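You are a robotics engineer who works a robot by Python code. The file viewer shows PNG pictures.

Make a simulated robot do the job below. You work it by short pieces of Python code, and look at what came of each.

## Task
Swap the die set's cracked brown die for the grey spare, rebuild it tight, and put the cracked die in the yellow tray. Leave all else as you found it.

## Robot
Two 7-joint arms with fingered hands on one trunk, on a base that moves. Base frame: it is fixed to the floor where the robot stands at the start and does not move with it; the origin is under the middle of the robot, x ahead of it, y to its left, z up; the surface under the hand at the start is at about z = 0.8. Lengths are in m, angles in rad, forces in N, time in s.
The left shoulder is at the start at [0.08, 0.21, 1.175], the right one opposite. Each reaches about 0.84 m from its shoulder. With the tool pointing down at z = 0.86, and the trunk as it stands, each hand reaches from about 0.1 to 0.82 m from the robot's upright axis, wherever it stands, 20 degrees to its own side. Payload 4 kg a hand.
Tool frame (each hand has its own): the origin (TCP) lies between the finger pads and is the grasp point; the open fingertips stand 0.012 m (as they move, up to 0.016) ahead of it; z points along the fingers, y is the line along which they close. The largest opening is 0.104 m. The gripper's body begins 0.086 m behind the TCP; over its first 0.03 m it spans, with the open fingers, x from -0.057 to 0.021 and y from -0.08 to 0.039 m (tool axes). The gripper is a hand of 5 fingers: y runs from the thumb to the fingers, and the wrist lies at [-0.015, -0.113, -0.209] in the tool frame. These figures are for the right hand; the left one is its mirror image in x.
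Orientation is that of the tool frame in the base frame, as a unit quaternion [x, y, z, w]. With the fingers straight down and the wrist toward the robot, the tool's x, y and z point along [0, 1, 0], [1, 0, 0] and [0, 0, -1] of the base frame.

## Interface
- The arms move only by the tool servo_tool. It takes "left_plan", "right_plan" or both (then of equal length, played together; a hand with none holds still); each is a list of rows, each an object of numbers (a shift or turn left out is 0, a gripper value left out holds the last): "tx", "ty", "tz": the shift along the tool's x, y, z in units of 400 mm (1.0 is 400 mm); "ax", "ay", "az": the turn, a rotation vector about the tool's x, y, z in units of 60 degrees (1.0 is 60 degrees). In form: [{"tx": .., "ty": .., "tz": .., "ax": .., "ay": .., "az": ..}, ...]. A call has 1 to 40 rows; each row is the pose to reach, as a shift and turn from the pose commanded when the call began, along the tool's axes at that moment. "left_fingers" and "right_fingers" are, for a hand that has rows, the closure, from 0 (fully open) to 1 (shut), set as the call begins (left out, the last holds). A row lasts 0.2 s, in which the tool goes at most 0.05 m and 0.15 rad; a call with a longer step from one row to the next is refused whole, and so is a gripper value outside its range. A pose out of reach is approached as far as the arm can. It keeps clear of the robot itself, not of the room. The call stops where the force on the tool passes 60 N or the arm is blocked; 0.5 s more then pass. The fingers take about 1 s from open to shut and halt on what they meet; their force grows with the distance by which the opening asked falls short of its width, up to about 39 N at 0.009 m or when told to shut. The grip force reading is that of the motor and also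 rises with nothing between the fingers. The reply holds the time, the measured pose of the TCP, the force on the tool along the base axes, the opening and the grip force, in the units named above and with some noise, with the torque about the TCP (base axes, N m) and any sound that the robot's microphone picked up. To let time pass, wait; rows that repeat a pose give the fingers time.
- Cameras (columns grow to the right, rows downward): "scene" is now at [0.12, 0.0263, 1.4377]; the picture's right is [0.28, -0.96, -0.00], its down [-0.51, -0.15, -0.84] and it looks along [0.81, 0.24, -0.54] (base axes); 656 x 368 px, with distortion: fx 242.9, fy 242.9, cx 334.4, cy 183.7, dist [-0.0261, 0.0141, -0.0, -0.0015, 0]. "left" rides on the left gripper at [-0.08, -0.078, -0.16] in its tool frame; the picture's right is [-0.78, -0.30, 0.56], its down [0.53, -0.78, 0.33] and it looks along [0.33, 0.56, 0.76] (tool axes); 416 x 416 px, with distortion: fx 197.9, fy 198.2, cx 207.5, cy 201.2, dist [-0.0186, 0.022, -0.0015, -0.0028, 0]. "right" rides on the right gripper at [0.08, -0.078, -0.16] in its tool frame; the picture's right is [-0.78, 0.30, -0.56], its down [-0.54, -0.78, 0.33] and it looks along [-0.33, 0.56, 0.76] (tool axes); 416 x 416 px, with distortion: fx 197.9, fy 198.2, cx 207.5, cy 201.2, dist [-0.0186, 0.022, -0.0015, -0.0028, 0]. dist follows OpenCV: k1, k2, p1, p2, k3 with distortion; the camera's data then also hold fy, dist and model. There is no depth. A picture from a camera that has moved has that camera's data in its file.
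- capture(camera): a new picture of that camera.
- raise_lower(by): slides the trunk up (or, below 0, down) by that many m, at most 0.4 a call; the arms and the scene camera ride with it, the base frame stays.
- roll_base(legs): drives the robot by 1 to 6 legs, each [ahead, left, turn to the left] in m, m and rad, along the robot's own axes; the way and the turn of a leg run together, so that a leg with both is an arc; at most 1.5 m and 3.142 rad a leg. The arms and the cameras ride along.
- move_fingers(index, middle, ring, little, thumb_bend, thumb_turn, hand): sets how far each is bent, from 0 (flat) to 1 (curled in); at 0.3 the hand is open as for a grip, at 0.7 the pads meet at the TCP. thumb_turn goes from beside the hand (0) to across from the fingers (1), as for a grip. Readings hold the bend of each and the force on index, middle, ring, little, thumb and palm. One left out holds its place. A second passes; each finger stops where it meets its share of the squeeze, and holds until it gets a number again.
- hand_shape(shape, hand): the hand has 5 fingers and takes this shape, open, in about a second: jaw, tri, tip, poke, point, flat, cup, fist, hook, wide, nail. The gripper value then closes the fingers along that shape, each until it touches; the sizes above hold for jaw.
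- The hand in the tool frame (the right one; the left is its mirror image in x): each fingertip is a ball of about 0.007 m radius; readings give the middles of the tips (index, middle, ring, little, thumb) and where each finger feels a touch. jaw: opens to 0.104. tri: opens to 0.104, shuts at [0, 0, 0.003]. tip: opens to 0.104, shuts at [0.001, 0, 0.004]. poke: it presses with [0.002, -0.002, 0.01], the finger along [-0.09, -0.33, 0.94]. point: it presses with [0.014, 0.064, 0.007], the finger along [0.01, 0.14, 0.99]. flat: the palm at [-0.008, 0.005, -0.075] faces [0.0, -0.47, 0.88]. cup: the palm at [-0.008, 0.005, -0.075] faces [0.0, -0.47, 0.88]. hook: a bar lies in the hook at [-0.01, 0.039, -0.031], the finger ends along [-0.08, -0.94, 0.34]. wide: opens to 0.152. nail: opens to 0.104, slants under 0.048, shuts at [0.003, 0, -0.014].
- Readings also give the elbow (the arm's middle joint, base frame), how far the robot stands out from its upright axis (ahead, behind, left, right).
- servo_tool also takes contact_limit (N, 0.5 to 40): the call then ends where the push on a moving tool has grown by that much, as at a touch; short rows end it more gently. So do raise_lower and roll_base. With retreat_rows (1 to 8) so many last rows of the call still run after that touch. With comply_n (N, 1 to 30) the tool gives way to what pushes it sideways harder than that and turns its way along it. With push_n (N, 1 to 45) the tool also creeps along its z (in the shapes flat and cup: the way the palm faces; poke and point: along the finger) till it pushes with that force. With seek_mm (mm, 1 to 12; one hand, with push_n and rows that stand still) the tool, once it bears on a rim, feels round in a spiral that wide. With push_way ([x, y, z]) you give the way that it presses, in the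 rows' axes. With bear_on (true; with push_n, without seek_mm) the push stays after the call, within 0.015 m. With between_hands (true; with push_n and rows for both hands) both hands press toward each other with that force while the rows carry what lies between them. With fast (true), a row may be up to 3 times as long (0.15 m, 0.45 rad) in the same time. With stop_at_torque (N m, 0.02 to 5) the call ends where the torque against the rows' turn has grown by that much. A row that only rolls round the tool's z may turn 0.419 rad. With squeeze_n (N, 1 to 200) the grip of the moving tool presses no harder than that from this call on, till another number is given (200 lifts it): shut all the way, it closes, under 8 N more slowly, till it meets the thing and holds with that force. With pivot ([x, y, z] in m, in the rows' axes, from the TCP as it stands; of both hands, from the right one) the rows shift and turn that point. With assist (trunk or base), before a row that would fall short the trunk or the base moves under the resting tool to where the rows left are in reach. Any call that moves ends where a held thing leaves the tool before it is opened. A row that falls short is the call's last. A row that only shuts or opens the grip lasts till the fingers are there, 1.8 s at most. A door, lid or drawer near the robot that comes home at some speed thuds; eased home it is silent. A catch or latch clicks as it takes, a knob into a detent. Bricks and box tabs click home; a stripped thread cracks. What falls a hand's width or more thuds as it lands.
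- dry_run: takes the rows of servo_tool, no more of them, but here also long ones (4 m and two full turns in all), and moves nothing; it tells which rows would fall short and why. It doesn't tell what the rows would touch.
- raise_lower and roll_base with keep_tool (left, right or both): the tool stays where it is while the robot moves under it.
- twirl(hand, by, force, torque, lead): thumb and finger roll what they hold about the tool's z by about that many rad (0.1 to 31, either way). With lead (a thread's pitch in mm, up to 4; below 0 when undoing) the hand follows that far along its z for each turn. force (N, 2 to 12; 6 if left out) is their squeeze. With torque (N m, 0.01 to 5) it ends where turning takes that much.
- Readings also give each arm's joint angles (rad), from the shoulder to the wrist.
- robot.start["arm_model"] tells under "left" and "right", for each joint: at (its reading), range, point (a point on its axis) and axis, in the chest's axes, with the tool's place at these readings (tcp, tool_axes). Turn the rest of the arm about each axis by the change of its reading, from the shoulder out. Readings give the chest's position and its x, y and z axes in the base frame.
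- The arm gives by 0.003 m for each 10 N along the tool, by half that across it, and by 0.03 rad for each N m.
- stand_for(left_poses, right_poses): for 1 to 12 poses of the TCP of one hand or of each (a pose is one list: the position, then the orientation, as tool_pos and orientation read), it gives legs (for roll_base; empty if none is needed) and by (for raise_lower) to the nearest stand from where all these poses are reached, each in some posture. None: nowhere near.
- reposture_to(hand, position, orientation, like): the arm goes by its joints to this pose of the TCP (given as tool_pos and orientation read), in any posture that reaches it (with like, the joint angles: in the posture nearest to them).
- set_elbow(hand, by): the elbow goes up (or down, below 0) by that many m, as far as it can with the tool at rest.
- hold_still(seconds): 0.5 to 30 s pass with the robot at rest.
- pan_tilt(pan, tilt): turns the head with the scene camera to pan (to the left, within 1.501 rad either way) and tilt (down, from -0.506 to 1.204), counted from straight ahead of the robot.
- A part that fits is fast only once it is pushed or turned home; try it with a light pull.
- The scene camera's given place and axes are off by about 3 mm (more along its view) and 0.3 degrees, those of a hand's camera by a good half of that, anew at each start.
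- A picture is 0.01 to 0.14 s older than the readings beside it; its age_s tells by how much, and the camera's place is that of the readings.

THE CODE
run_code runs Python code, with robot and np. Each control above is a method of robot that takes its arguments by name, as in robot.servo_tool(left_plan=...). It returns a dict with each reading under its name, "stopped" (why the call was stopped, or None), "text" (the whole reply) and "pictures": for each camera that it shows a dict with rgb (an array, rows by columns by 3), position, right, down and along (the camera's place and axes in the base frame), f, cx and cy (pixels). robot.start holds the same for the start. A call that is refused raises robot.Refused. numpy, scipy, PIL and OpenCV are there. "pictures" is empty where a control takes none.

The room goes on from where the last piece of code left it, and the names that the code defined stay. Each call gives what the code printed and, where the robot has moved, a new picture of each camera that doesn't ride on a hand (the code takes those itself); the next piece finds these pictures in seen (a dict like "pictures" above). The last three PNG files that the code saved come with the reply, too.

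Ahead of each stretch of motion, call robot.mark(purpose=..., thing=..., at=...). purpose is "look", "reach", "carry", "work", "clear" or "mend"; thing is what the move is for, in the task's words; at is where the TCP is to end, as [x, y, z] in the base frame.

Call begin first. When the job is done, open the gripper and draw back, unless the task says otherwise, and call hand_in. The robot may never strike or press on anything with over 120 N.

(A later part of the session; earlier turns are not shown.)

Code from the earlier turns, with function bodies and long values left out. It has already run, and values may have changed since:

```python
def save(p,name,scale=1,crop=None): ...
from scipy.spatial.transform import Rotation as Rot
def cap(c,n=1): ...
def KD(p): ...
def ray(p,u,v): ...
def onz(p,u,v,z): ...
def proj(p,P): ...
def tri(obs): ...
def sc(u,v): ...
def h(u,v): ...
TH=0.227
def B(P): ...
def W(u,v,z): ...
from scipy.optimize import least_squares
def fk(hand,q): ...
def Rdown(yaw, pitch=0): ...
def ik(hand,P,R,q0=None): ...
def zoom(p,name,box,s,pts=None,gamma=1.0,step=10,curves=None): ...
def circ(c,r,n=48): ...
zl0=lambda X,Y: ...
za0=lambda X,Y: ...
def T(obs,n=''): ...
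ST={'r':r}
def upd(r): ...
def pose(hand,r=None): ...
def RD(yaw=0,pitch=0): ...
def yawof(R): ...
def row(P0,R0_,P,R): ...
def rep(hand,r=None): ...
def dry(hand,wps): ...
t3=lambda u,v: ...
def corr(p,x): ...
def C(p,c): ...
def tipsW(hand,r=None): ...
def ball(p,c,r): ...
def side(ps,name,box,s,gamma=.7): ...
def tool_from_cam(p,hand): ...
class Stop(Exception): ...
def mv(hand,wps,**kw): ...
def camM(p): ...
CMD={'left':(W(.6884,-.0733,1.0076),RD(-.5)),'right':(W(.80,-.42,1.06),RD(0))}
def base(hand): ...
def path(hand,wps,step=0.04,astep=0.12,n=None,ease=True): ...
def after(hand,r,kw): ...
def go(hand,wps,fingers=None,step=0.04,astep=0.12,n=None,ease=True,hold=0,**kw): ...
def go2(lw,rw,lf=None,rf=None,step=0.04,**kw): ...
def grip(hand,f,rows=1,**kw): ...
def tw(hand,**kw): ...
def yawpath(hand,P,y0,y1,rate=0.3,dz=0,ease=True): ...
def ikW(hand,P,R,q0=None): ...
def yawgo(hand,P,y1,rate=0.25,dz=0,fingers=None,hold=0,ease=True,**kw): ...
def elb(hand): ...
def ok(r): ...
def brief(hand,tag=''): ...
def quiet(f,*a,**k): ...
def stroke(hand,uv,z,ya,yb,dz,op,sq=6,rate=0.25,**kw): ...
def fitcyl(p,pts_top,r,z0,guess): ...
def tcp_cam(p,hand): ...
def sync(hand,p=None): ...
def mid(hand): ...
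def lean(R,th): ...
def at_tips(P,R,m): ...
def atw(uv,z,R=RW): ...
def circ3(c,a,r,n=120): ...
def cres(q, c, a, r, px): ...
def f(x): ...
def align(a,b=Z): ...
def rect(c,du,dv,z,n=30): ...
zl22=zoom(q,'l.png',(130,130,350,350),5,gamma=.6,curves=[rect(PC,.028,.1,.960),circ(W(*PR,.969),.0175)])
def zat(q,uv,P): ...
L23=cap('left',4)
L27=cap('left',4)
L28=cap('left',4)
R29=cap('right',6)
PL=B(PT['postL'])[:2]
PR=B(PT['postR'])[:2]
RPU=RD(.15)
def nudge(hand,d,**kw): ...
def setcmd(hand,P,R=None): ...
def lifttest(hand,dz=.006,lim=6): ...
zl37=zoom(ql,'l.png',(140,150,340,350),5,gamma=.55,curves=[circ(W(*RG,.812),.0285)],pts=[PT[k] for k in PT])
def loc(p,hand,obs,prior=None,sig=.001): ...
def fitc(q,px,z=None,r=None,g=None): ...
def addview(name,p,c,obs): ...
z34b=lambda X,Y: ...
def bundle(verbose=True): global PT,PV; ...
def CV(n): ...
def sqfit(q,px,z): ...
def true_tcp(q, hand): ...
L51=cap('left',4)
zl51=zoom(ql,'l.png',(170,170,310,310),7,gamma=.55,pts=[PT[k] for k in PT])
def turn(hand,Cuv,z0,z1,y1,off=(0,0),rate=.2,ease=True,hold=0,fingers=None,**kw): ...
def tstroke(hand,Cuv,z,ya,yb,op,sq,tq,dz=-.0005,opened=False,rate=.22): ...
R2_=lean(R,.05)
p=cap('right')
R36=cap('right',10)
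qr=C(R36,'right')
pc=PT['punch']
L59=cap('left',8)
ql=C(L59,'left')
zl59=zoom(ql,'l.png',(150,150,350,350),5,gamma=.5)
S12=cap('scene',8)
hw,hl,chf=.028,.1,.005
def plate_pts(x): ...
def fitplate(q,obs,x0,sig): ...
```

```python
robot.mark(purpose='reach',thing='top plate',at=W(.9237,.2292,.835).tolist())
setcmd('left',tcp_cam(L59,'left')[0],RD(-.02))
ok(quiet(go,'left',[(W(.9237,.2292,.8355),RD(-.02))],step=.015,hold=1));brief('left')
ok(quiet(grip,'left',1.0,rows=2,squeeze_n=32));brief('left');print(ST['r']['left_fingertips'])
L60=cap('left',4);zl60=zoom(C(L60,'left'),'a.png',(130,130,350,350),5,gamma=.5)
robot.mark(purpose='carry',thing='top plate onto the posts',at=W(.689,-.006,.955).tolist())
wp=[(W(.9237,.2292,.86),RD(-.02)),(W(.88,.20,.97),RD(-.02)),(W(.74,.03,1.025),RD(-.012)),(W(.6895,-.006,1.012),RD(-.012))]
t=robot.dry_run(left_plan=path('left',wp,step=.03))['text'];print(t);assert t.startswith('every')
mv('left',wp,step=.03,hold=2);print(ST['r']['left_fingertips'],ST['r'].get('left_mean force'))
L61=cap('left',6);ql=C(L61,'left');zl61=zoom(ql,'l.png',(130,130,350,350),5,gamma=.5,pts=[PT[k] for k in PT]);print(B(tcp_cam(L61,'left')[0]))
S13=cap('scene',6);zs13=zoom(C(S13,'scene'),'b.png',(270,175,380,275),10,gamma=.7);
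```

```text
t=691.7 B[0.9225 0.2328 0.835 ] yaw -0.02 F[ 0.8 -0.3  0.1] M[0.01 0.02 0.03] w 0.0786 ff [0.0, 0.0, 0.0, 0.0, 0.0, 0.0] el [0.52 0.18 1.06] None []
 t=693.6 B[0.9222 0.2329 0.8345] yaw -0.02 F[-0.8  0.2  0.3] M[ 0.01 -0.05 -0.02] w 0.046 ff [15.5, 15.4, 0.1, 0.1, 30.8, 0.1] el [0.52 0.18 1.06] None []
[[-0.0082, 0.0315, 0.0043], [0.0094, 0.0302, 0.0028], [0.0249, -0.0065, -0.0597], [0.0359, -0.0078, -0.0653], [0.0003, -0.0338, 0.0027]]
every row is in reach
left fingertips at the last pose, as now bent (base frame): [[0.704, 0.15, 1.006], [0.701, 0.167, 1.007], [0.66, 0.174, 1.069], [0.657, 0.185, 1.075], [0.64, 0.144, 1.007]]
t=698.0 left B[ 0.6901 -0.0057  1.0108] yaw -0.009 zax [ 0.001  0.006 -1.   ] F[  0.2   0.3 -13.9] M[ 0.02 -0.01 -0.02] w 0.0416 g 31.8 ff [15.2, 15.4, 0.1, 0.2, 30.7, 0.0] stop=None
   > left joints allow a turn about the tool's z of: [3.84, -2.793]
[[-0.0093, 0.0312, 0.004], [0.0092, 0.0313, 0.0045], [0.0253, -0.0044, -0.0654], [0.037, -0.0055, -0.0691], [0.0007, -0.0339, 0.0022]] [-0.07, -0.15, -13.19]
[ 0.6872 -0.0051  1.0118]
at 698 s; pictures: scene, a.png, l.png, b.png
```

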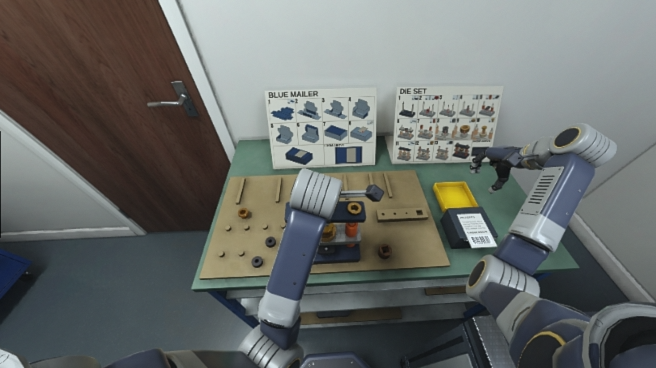

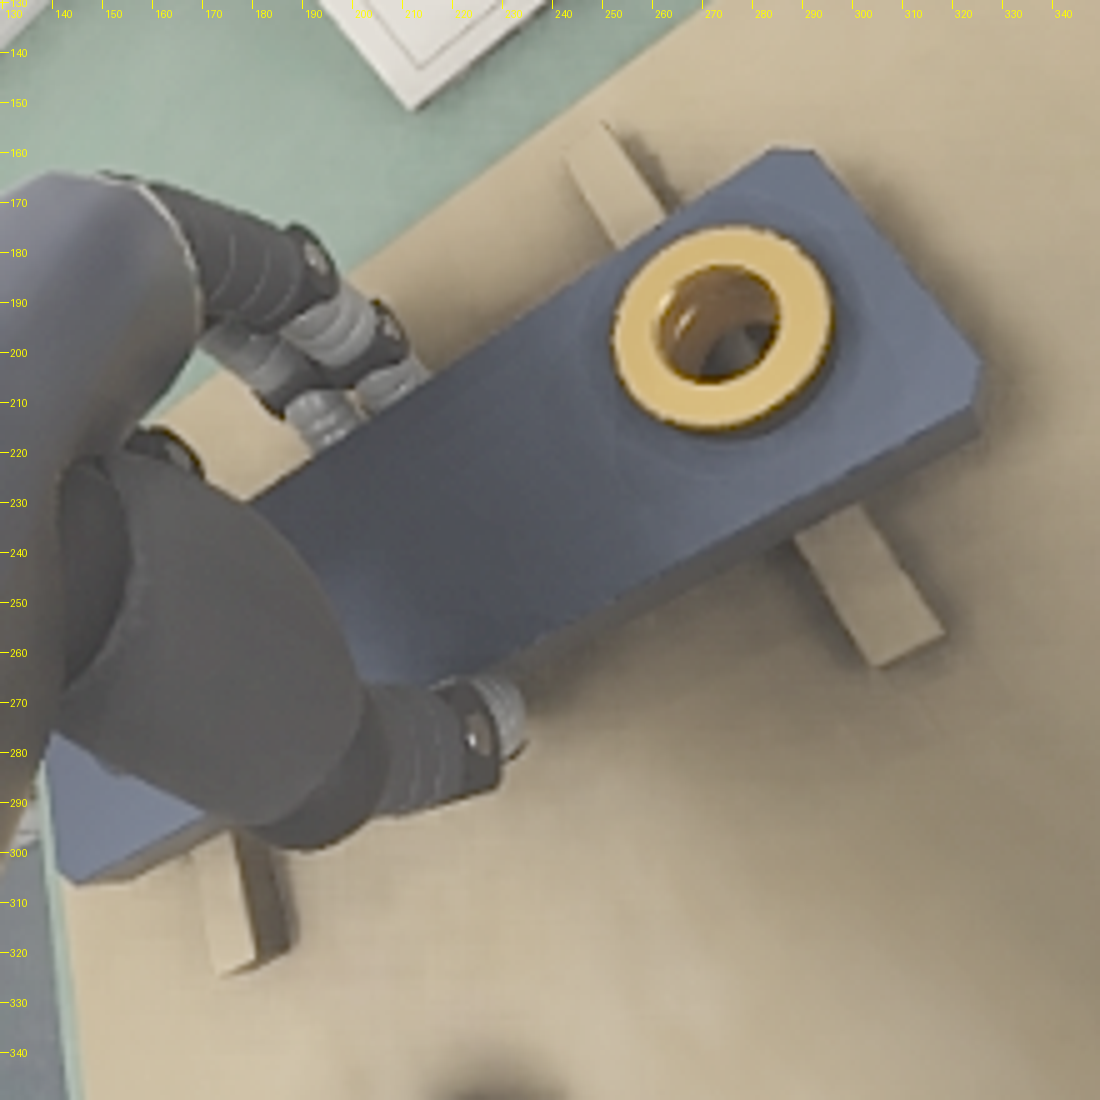

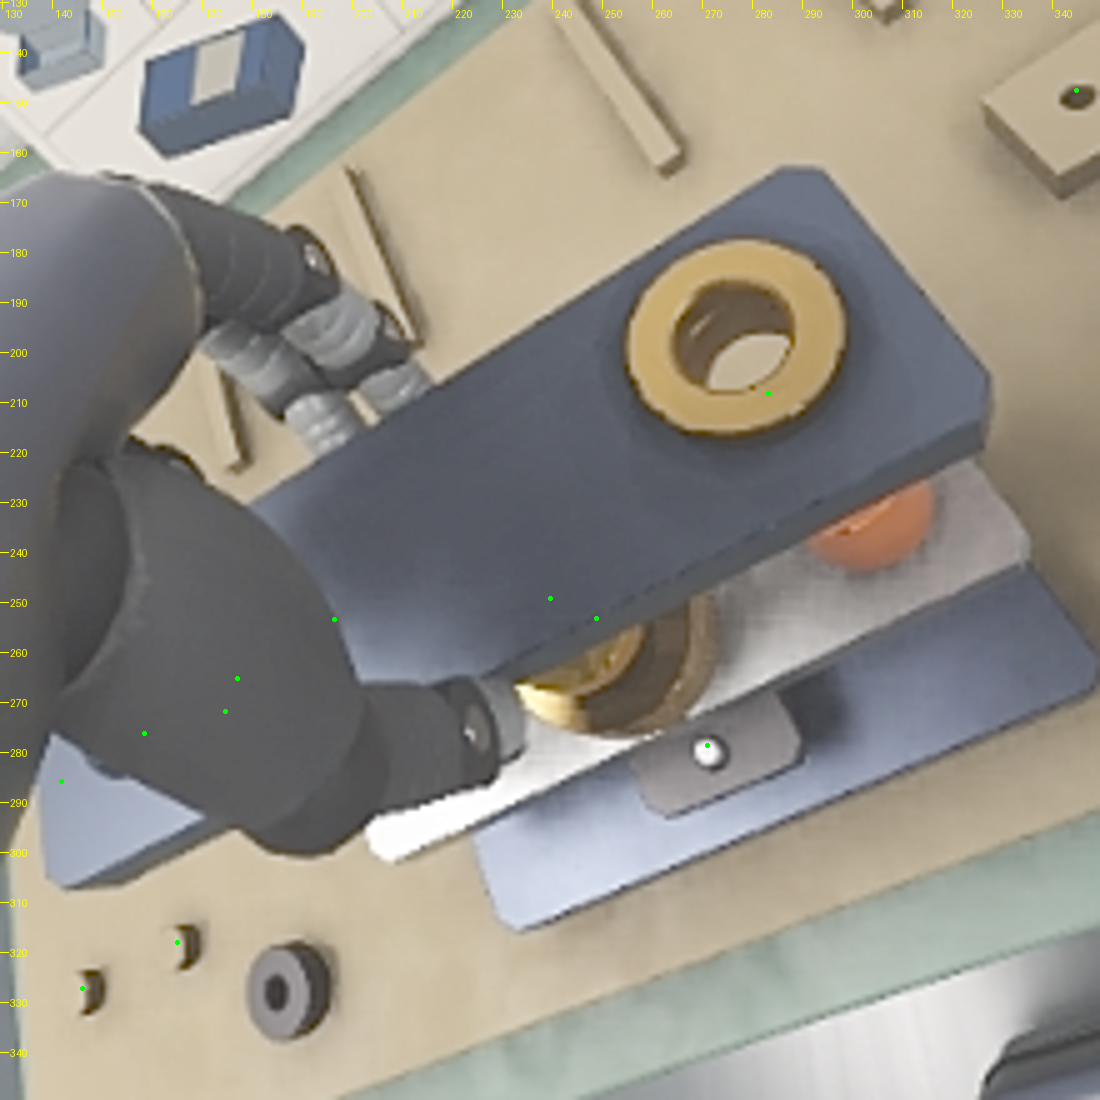

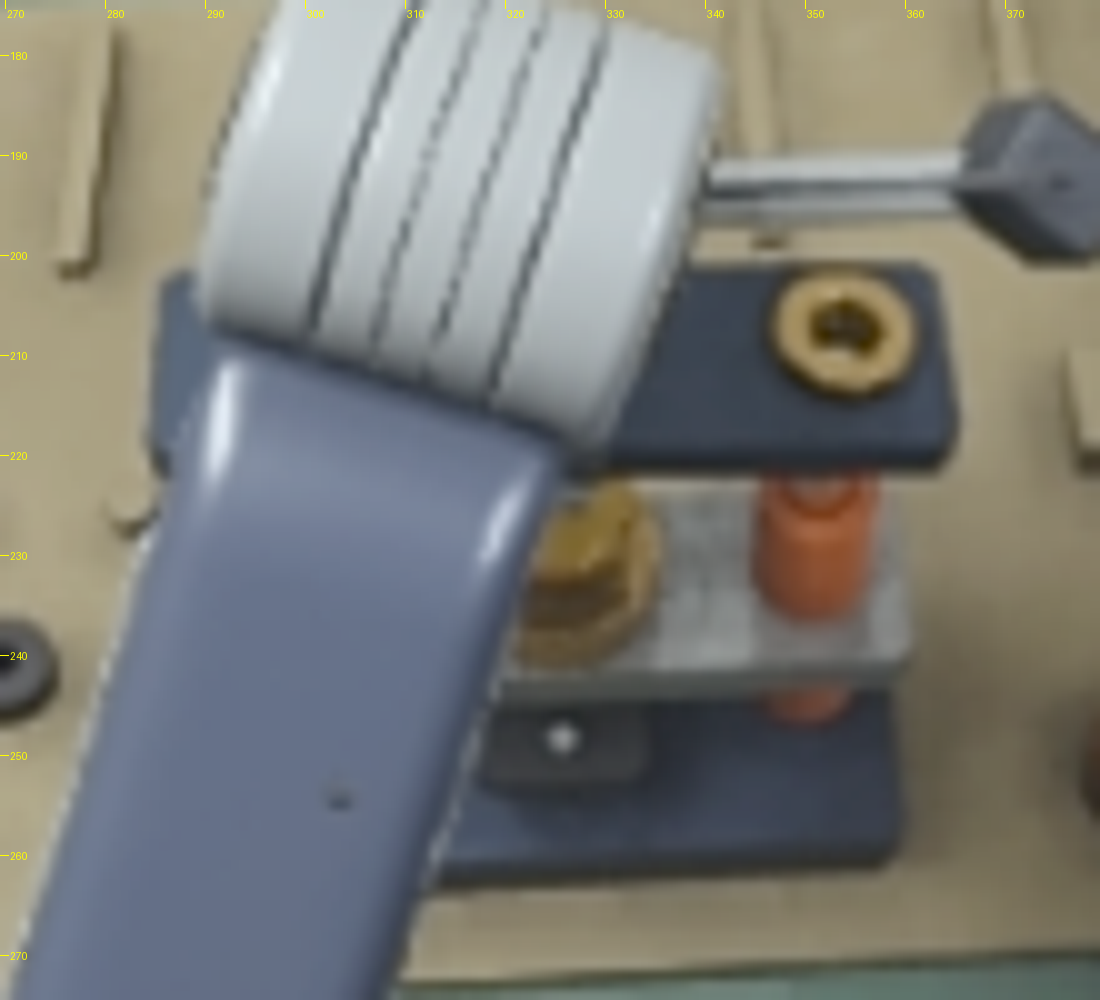

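```python
q,Pt,Rt=loc(L61,'left',dict(pin=zl61(707,751),h1=zl61(1077,97)))
xp=fitplate(q,dict(BR2=zl61(783,166),BR1=zl61(823,168),FR1=zl61(992,377),FR2=zl61(985,417),FL2=zl61(65,888),FL1=zl61(46,873),bush=zl61(735,338)),[.688,-.005,Pt[2]+.0045,-.01,0,0],[.01,.01,.002,.1,.1,.02])
pp,c,Rp=plate_pts(xp)
for k in ('bush','bushbot','holeLbot'):print(k,B(pp[k]))
print(B(PT['postL']),B(PT['postR']))
print('scene check',proj(C(S13,'scene'),pp['bush']),zs13(843,330))
```

```text
loc [ 0.6886 -0.006   1.0121] shift [ 0.0014 -0.0009  0.0003] res px [ 0.   0.2 -0.  -0.3]
plate [ 0.6874 -0.005   1.0147 -0.0083  0.0622 -0.0134] res [ 0.3 -0.1  0.5  0.1  0.2 -0.2 -0.7  0.6  0.2  0.4 -0.1 -0.  -0.1 -0.7]
bush [ 0.6867 -0.0774  1.0192]
bushbot [ 0.6871 -0.0759  0.9953]
holeLbot [0.6882 0.0678 1.0042]
[0.6893 0.07   0.9855] [ 0.6878 -0.0741  0.9853]
scene check [[354.121 207.619]] (353.8, 207.5)
at 698 s; pictures: none, as the robot has not moved
```

```python
PC2=(B(PT['postL'])[:2]+B(PT['postR'])[:2])/2
def plate_target(Pt,Rt,c,Rp,ztop,yaw=-.0104,uv=None):
    Rtg=Rot.from_rotvec([0,0,TH+yaw]).as_matrix();D=Rtg@Rp.T;ct=W(*(PC2 if uv is None else uv),ztop)
    return ct+D@(Pt-c),D@Rt
setcmd('left',Pt,Rt)
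A=plate_target(Pt,Rt,c,Rp,1.008);Bq=plate_target(Pt,Rt,c,Rp,.988)
r=go('left',[A,Bq],step=.005,astep=.04,ease=False,contact_limit=6,hold=1)
L62=cap('left',6);ql=C(L62,'left');zl62=zoom(ql,'l.png',(130,130,350,350),5,gamma=.5,pts=[PT[k] for k in PT]);print(B(tcp_cam(L62,'left')[0]))
zl62b=zoom(ql,'a.png',(245,170,305,225),16,gamma=.5,curves=[circ(PT['postR'],.004)])
```

```text
t=699.6 left B[ 0.691  -0.002   0.9835] yaw -0.013 zax [-0.013 -0.058 -0.998] F[ -0.4  -0.6 -13. ] M[ 0.1  -0.04  0.  ] w 0.0416 g 32.5 ff [15.3, 15.5, 0.0, 0.0, 30.6, 0.0] stop=None
   > left joints allow a turn about the tool's z of: [3.84, -2.793]
[ 0.6891 -0.0026  0.9842]
at 700 s; pictures: scene, l.png, a.png
```

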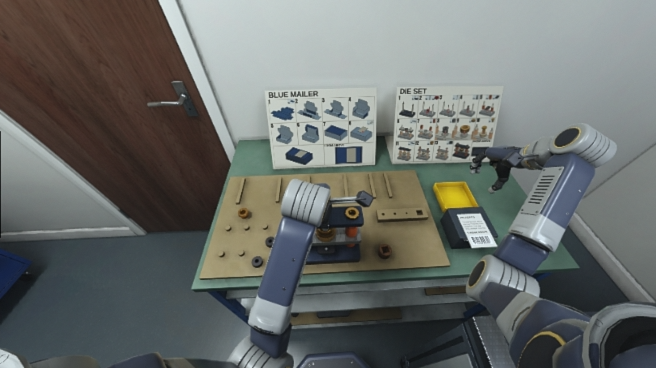

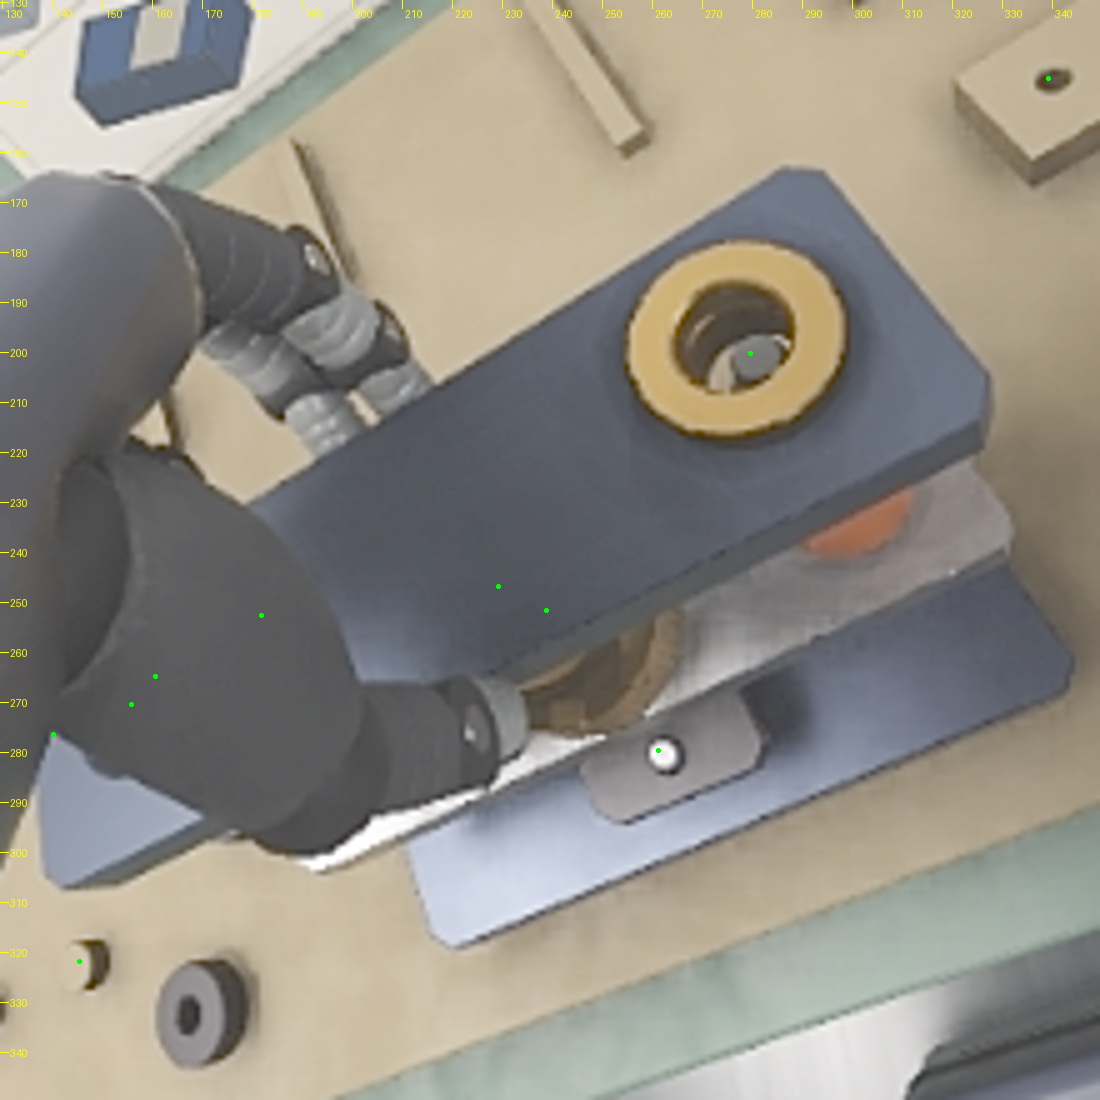

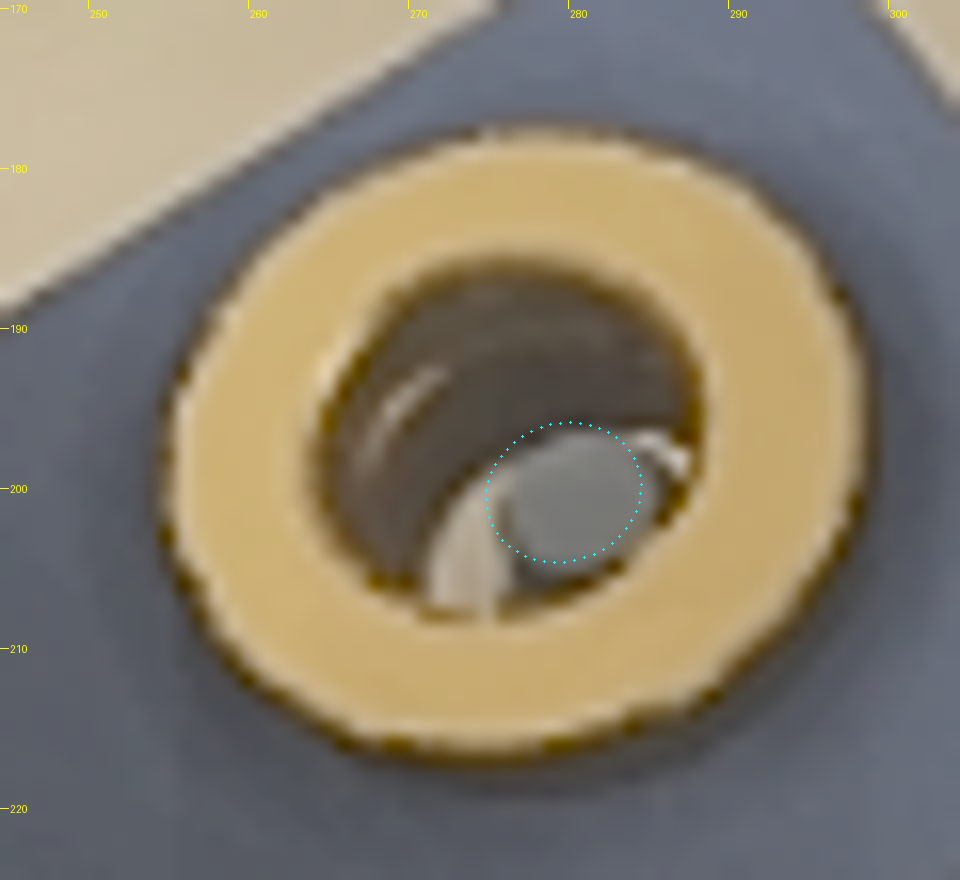

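```python
q,Pt,Rt=loc(L62,'left',dict(pin=zl62(663,754),h1=zl62(1052,80),postR=zl62b(577,502)))
xp=fitplate(q,dict(BR2=zl62(784,168),BR1=zl62(824,170),FR1=zl62(992,378),FR2=zl62(985,418),FL2=zl62(64,888),FL1=zl62(45,873),bush=zl62b(515,440)),[.688,-.002,Pt[2]+.003,-.01,0,0],[.01,.01,.002,.1,.1,.02])
pp,c,Rp=plate_pts(xp)
for k in ('bush','bushbot','holeLbot'):print(k,B(pp[k]))
d=(PT['postR']-(pp['bush']+pp['bushbot'])/2)*[1,1,0];print('corr',B(d))
```

```text
loc [ 0.69   -0.0022  0.9843] shift [0.001  0.0004 0.0001] res px [-0.3 -0.   0.  -0.1  0.1  0.1]
plate [ 0.6891 -0.0011  0.9865 -0.0066  0.0039 -0.0028] res [ 0.2 -0.1  0.4  0.1  0.1 -0.2 -0.7  0.5  0.2  0.3 -0.1 -0.1  0.  -0.5]
bush [ 0.6886 -0.0732  0.9952]
bushbot [ 0.6886 -0.0731  0.9712]
holeLbot [0.6896 0.0709 0.9718]
corr [-0.0007 -0.001   0.    ]
at 700 s; pictures: none, as the robot has not moved
```

```python
P,R=base('left');P1=P+W(-.0007,-.001,0)
r=go('left',[(P1+[0,0,.0005],R),(P1-[0,0,.032],R)],step=.002,ease=False,contact_limit=12)
L63=cap('left',6);ql=C(L63,'left');print(B(tcp_cam(L63,'left')[0]))
zl63=zoom(ql,'l.png',(130,130,350,350),5,gamma=.5,pts=[PT['pin'],PT['postR'],PT['h1']],curves=[rect(PC2,.028,.1,.9593),circ(W(*PR,.9685),.017)])
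```

```text
t=703.3 left B[ 0.6907 -0.0022  0.9561] yaw -0.013 zax [-0.006 -0.063 -0.998] F[-0.4 -0.6 -4.1] M[ 0.05 -0.06 -0.03] w 0.0416 g 32.2 ff [15.2, 15.5, 0.0, 0.1, 31.5, 0.0] stop=None
   > left joints allow a turn about the tool's z of: [3.84, -2.793]
[ 0.6891 -0.0023  0.956 ]
at 703 s; pictures: scene, l.png
```

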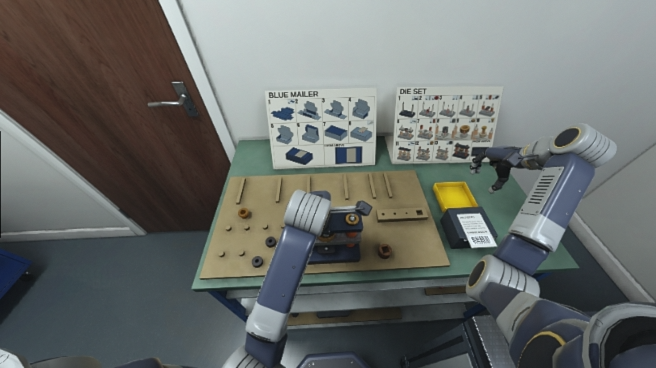

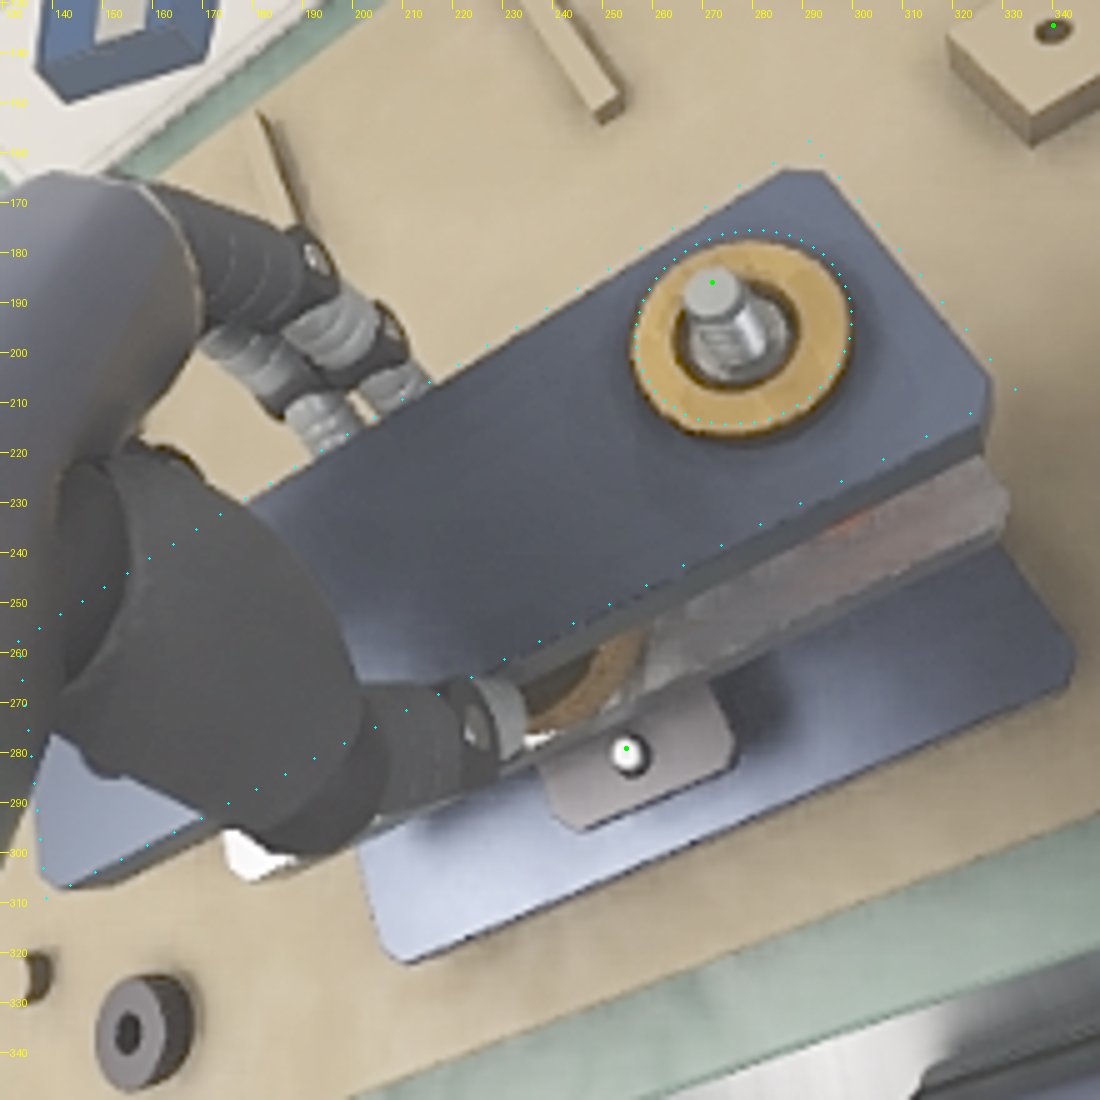

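```python
q,Pt,Rt=loc(L63,'left',dict(pin=zl63(627,753),h1=zl63(1053,31),postR=zl63(714,291)))
xp=fitplate(q,dict(BR2=zl63(783,170),BR1=zl63(824,172),FR1=zl63(993,380),FR2=zl63(985,420),FL2=zl63(60,888),FL1=zl63(42,873),bush=zl63(742,338)),[.688,-.002,.9593,-.01,0,0],[.01,.01,.001,.1,.005,.005])
# the same fit on the picture taken at the first grip, when the plate still sat as found
zl23=zoom(C(L23,'left'),'a.png',(130,130,350,350),5,gamma=.5,pts=[PT['pin'],PT['postR'],PT['h1']])
zoom(ql,'l.png',(125,265,195,320),14,gamma=.5);
```

```text
loc [ 0.69   -0.0028  0.9568] shift [ 0.0009 -0.0005  0.0008] res px [ 0.1 -0.   0.1 -0.2 -0.1  0.1]
plate [ 0.6889 -0.0017  0.9591 -0.0091  0.0055 -0.0012] res [ 0.7 -0.1  0.7  0.1  0.1 -0.3 -0.5  0.4  0.4  0.4 -0.1 -0.  -1.  -0.4]
at 703 s; pictures: a.png, l.png
```

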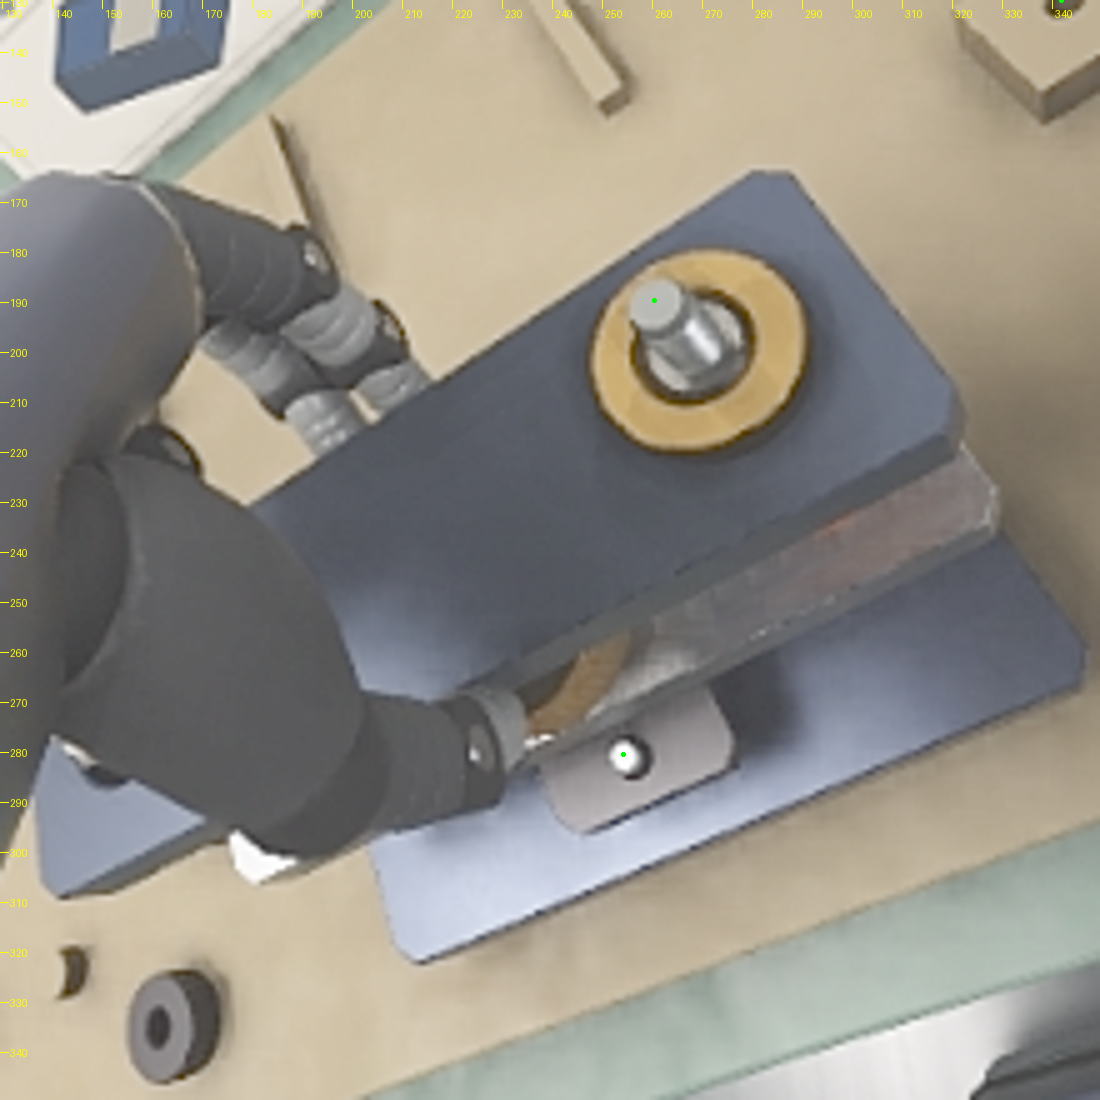

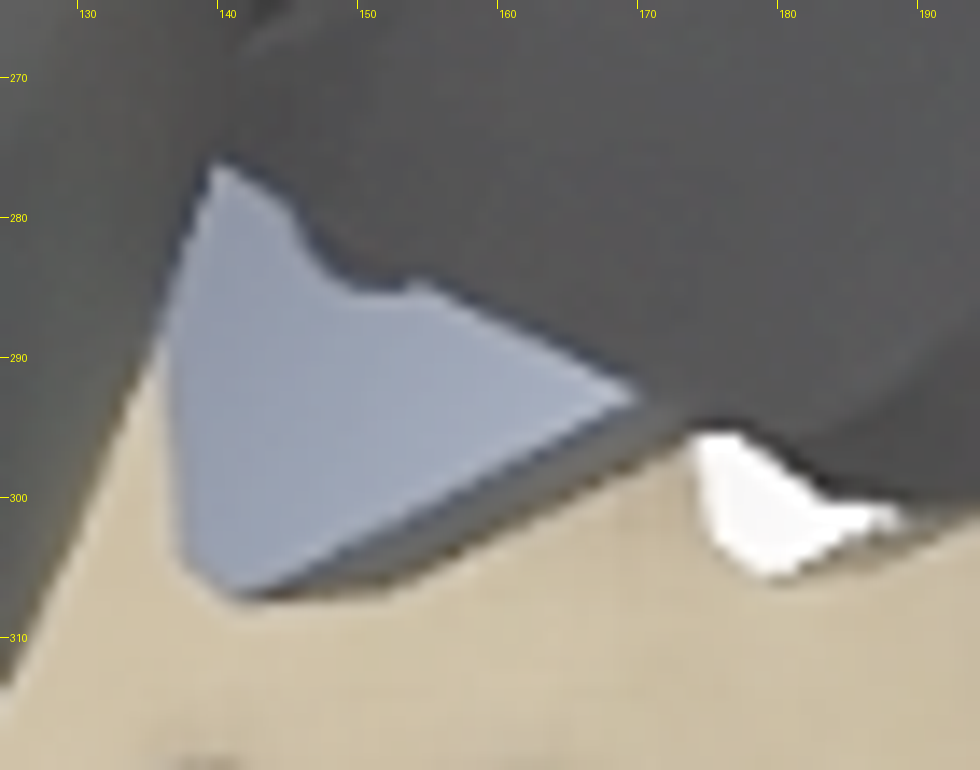

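```python
robot.mark(purpose='clear',thing='top plate',at=W(.70,.05,1.02).tolist())
P,R=base('left')
ok(quiet(grip,'left',.27,squeeze_n=10));brief('left')
setcmd('left',np.r_[Pt[:2],Pt[2]-.002],R)
BU=T([(C(L51,'left'),*zl51(299,52)),(CV('L37'),*zl37(306,96)),(C(L27,'left'),*h(419,776)),(C(L28,'left'),*h(474,739))],'bush')
robot.mark(purpose='reach',thing='left bush',at=(BU-[0,0,.002]).tolist())
ok(quiet(go,'left',[(W(.69,-.002,.99),RD(-.02)),(W(.70,.075,1.025),RD(-.25))],step=.025,fingers=.5,hold=1));brief('left')
L64=cap('left',8);ql=C(L64,'left');cu=proj(ql,W(*PL,.965))[0].astype(int)
zl64=zoom(ql,'l.png',(cu[0]-30,cu[1]-30,cu[0]+30,cu[1]+30),16,gamma=.5,step=5,curves=[circ(np.r_[PT['postL'][:2],.9593],.0135),circ(PT['postL'],.004)])
save(L64,'a.png',2)
```

```text
t=706.2 B[ 0.6901 -0.0012  0.9569] yaw -0.01 F[-0.6  0.1 -0.4] M[-0.05 -0.02 -0.03] w 0.0777 ff [0.0, 0.1, 0.0, 0.1, 0.0, 0.0] el [0.36 0.13 0.99] None []
bush [0.8212 0.2738 0.8359] [array([ 0.7, -0.4]), array([-0.1,  0.4]), array([-0.3,  0.1]), array([-0.7, -0. ])]
 t=708.1 B[0.7002 0.0761 1.0232] yaw -0.25 F[ 0.3 -1.1  0.7] M[-0.04 -0.    0.  ] w 0.0517 ff [0.0, 0.1, 0.0, 0.0, 0.0, 0.1] el [0.4  0.13 1.  ] None []
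at 708 s; pictures: scene, l.png, a.png
```

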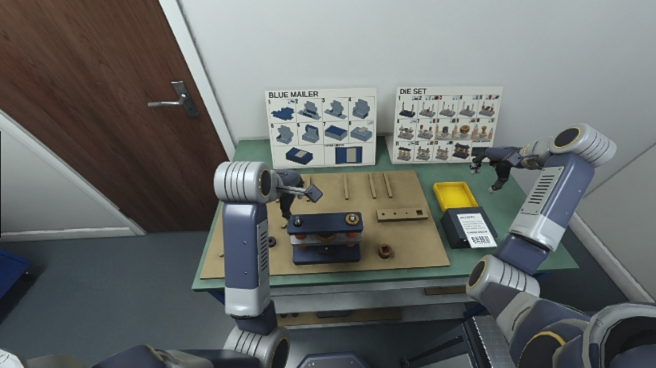

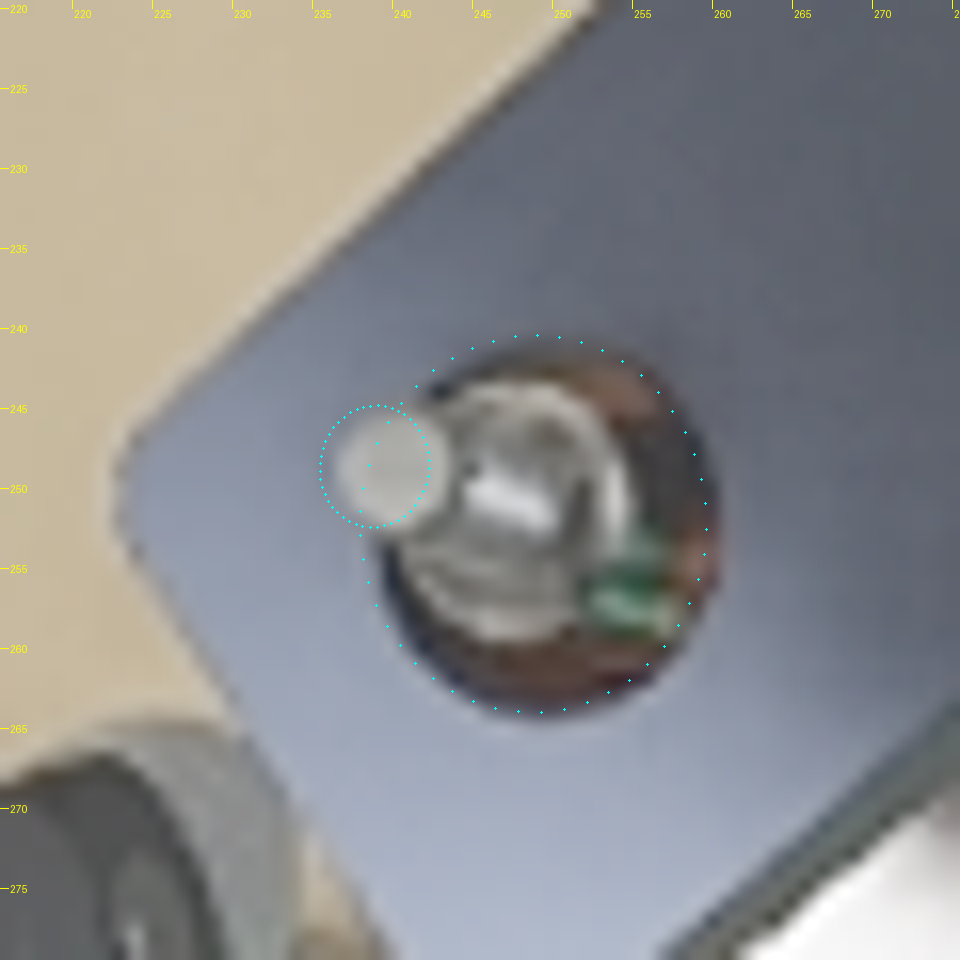

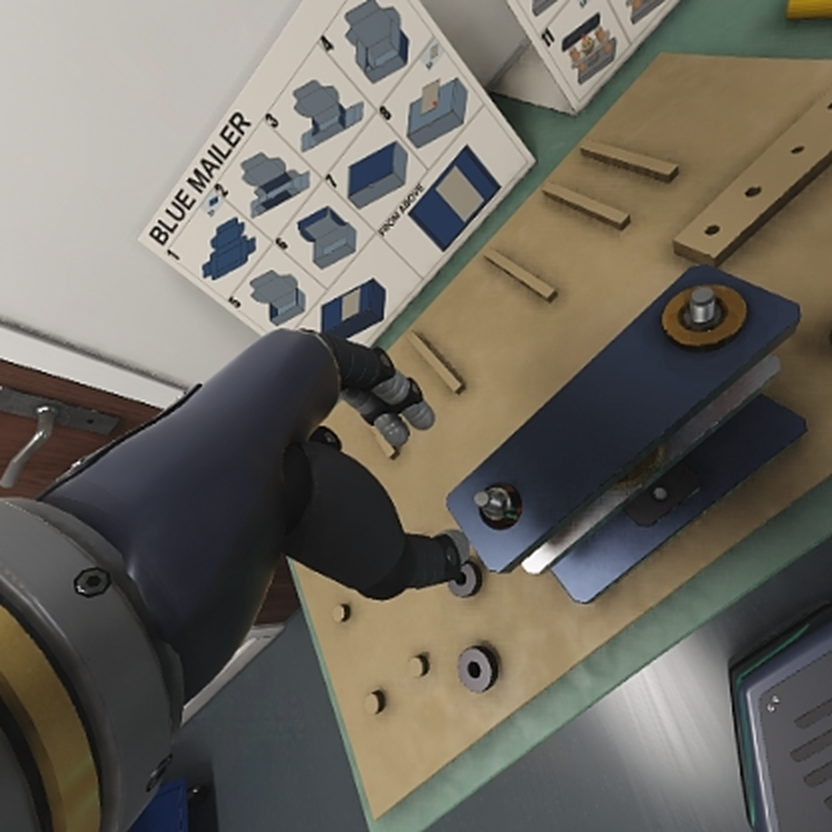

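```python
print(BU, B(BU) if abs(BU[0]-0.8212)>0.01 else '', PT)
p=cap('left',65); s=cap('scene',65)
```

```text
[0.7385 0.4516 0.8359] [0.8212 0.2738 0.8359] {'postL': array([0.6558, 0.2234, 0.9855]), 'postR': array([0.6869, 0.0826, 0.9853]), 'pin': array([0.638 , 0.1457, 0.8715]), 'h1': array([ 0.8115, -0.0158,  0.8327]), 'h2': array([ 0.8198, -0.0547,  0.8333]), 'h3': array([ 0.8279, -0.0939,  0.8336]), 'sq': array([ 0.8376, -0.1381,  0.8334]), 'BR': array([ 1.0624, -0.1386,  0.8122]), 'FL': array([0.515 , 0.4958, 0.8093]), 'FR': array([ 0.6745, -0.2248,  0.8115]), 'p1': array([0.5929, 0.4631, 0.8217]), 'p2': array([0.606 , 0.4048, 0.8215]), 'p3': array([0.682 , 0.4842, 0.8194]), 'p4': array([0.6941, 0.4247, 0.8208]), 'p5': array([0.7072, 0.3653, 0.8203]), 'p6': array([0.7197, 0.307 , 0.8221]), 'sheetBR': array([1.0742, 0.022 , 0.8042]), 'sheet2BL': array([ 1.091 , -0.048 ,  0.8055]), 'spare': array([ 0.712 , -0.0788,  0.8409]), 'punch': array([0.6715, 0.1531, 0.9435]), 'die': array([0.6693, 0.1515, 0.9201])}
at 708 s; pictures: none, as the robot has not moved
```

```python
print(type(p), p.keys() if hasattr(p,'keys') else '')
from PIL import Image
Image.fromarray(p['rgb']).resize((832,832),Image.LANCZOS).save('L65.png')
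Image.fromarray(s['rgb']).resize((1312,736),Image.LANCZOS).save('S65.png')
```

```text
<class 'dict'> dict_keys(['position', 'right', 'down', 'along', 'f', 'cx', 'cy', 'fy', 'dist', 'model', 'age_s', 'rgb'])
at 708 s; pictures: L65.png, S65.png
```

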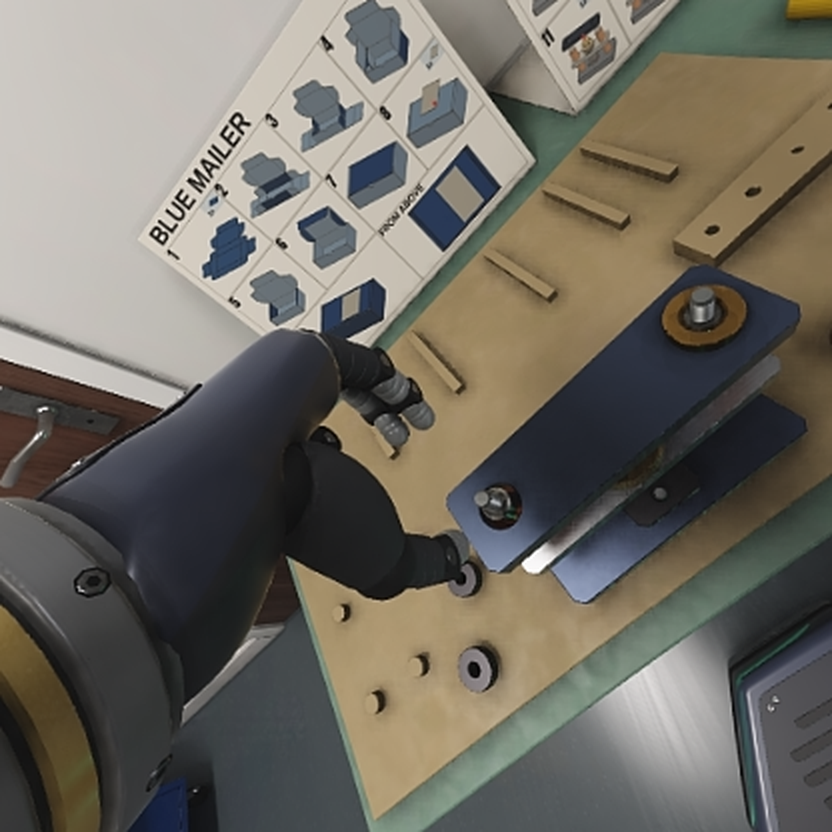

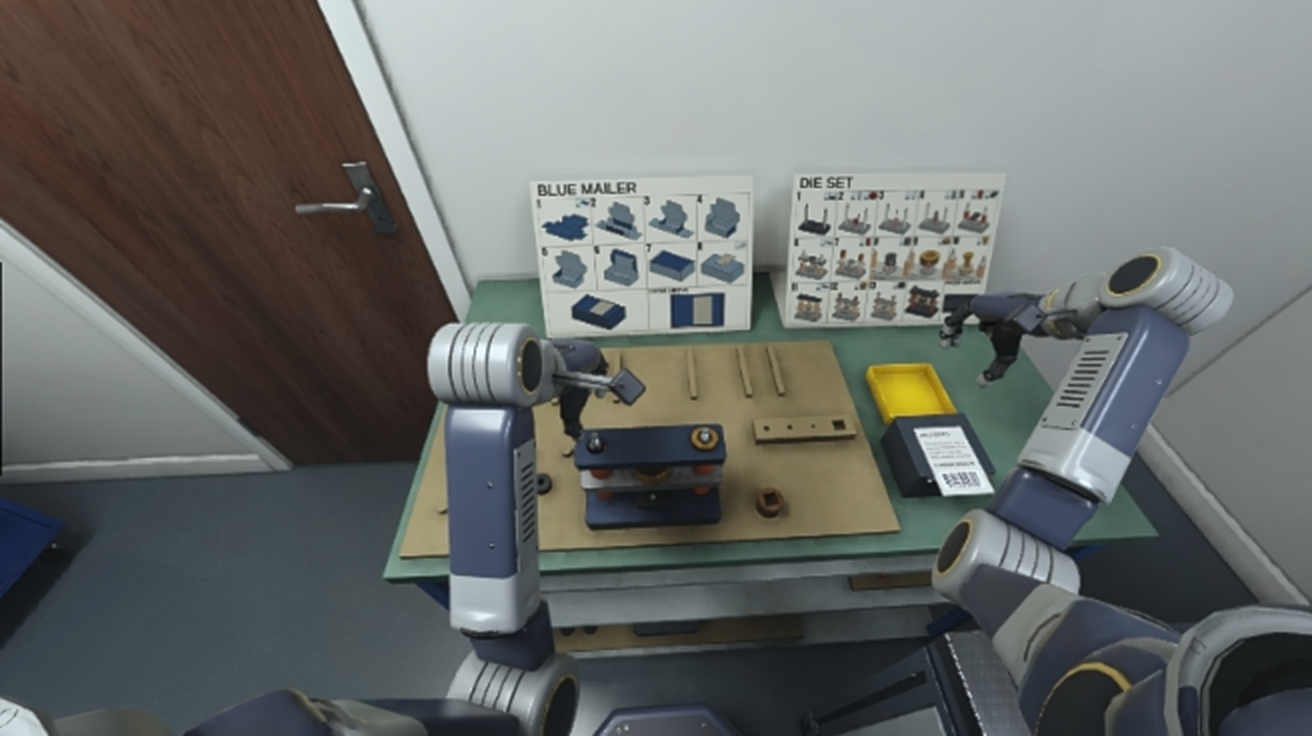

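```python
robot.mark(purpose="reach",thing="left bush",at=W(0.8212,0.2738,0.834).tolist())
wps=[(W(0.745,0.17,1.01),RD(-0.25)),(W(0.812,0.262,0.93),RD(-0.25)),(W(0.8212,0.2738,0.868),RD(-0.25))]
dry('left',wps)
mv('left',wps,hold=2)
p66=cap('left',4)
q=C(p66,'left')
f=zoom(q,'L66.png',(120,130,330,340),4,pts=[BU]+[PT[k] for k in ('p1','p2','p3','p4','p5','p6')],curves=[circ(BU,0.017)])
save(p66,'L66f.png',2)
```

```text
every row is in reach
left fingertips at the last pose, as now bent (base frame): [[0.771, 0.441, 0.86], [0.772, 0.459, 0.86], [0.732, 0.477, 0.918], [0.731, 0.488, 0.924], [0.705, 0.452, 0.86]]
t=710.9 left B[0.8192 0.2731 0.8623] yaw -0.250 zax [ 0.    -0.004 -1.   ] F[-0.3  0.6  0. ] M[-0.    0.03 -0.03] w 0.0516 g 0.2 ff [0.0, 0.0, 0.0, 0.0, 0.0, 0.0] stop=None
   > left joints allow a turn about the tool's z of: [1.396, -2.269]
at 711 s; pictures: scene, L66.png, L66f.png
```

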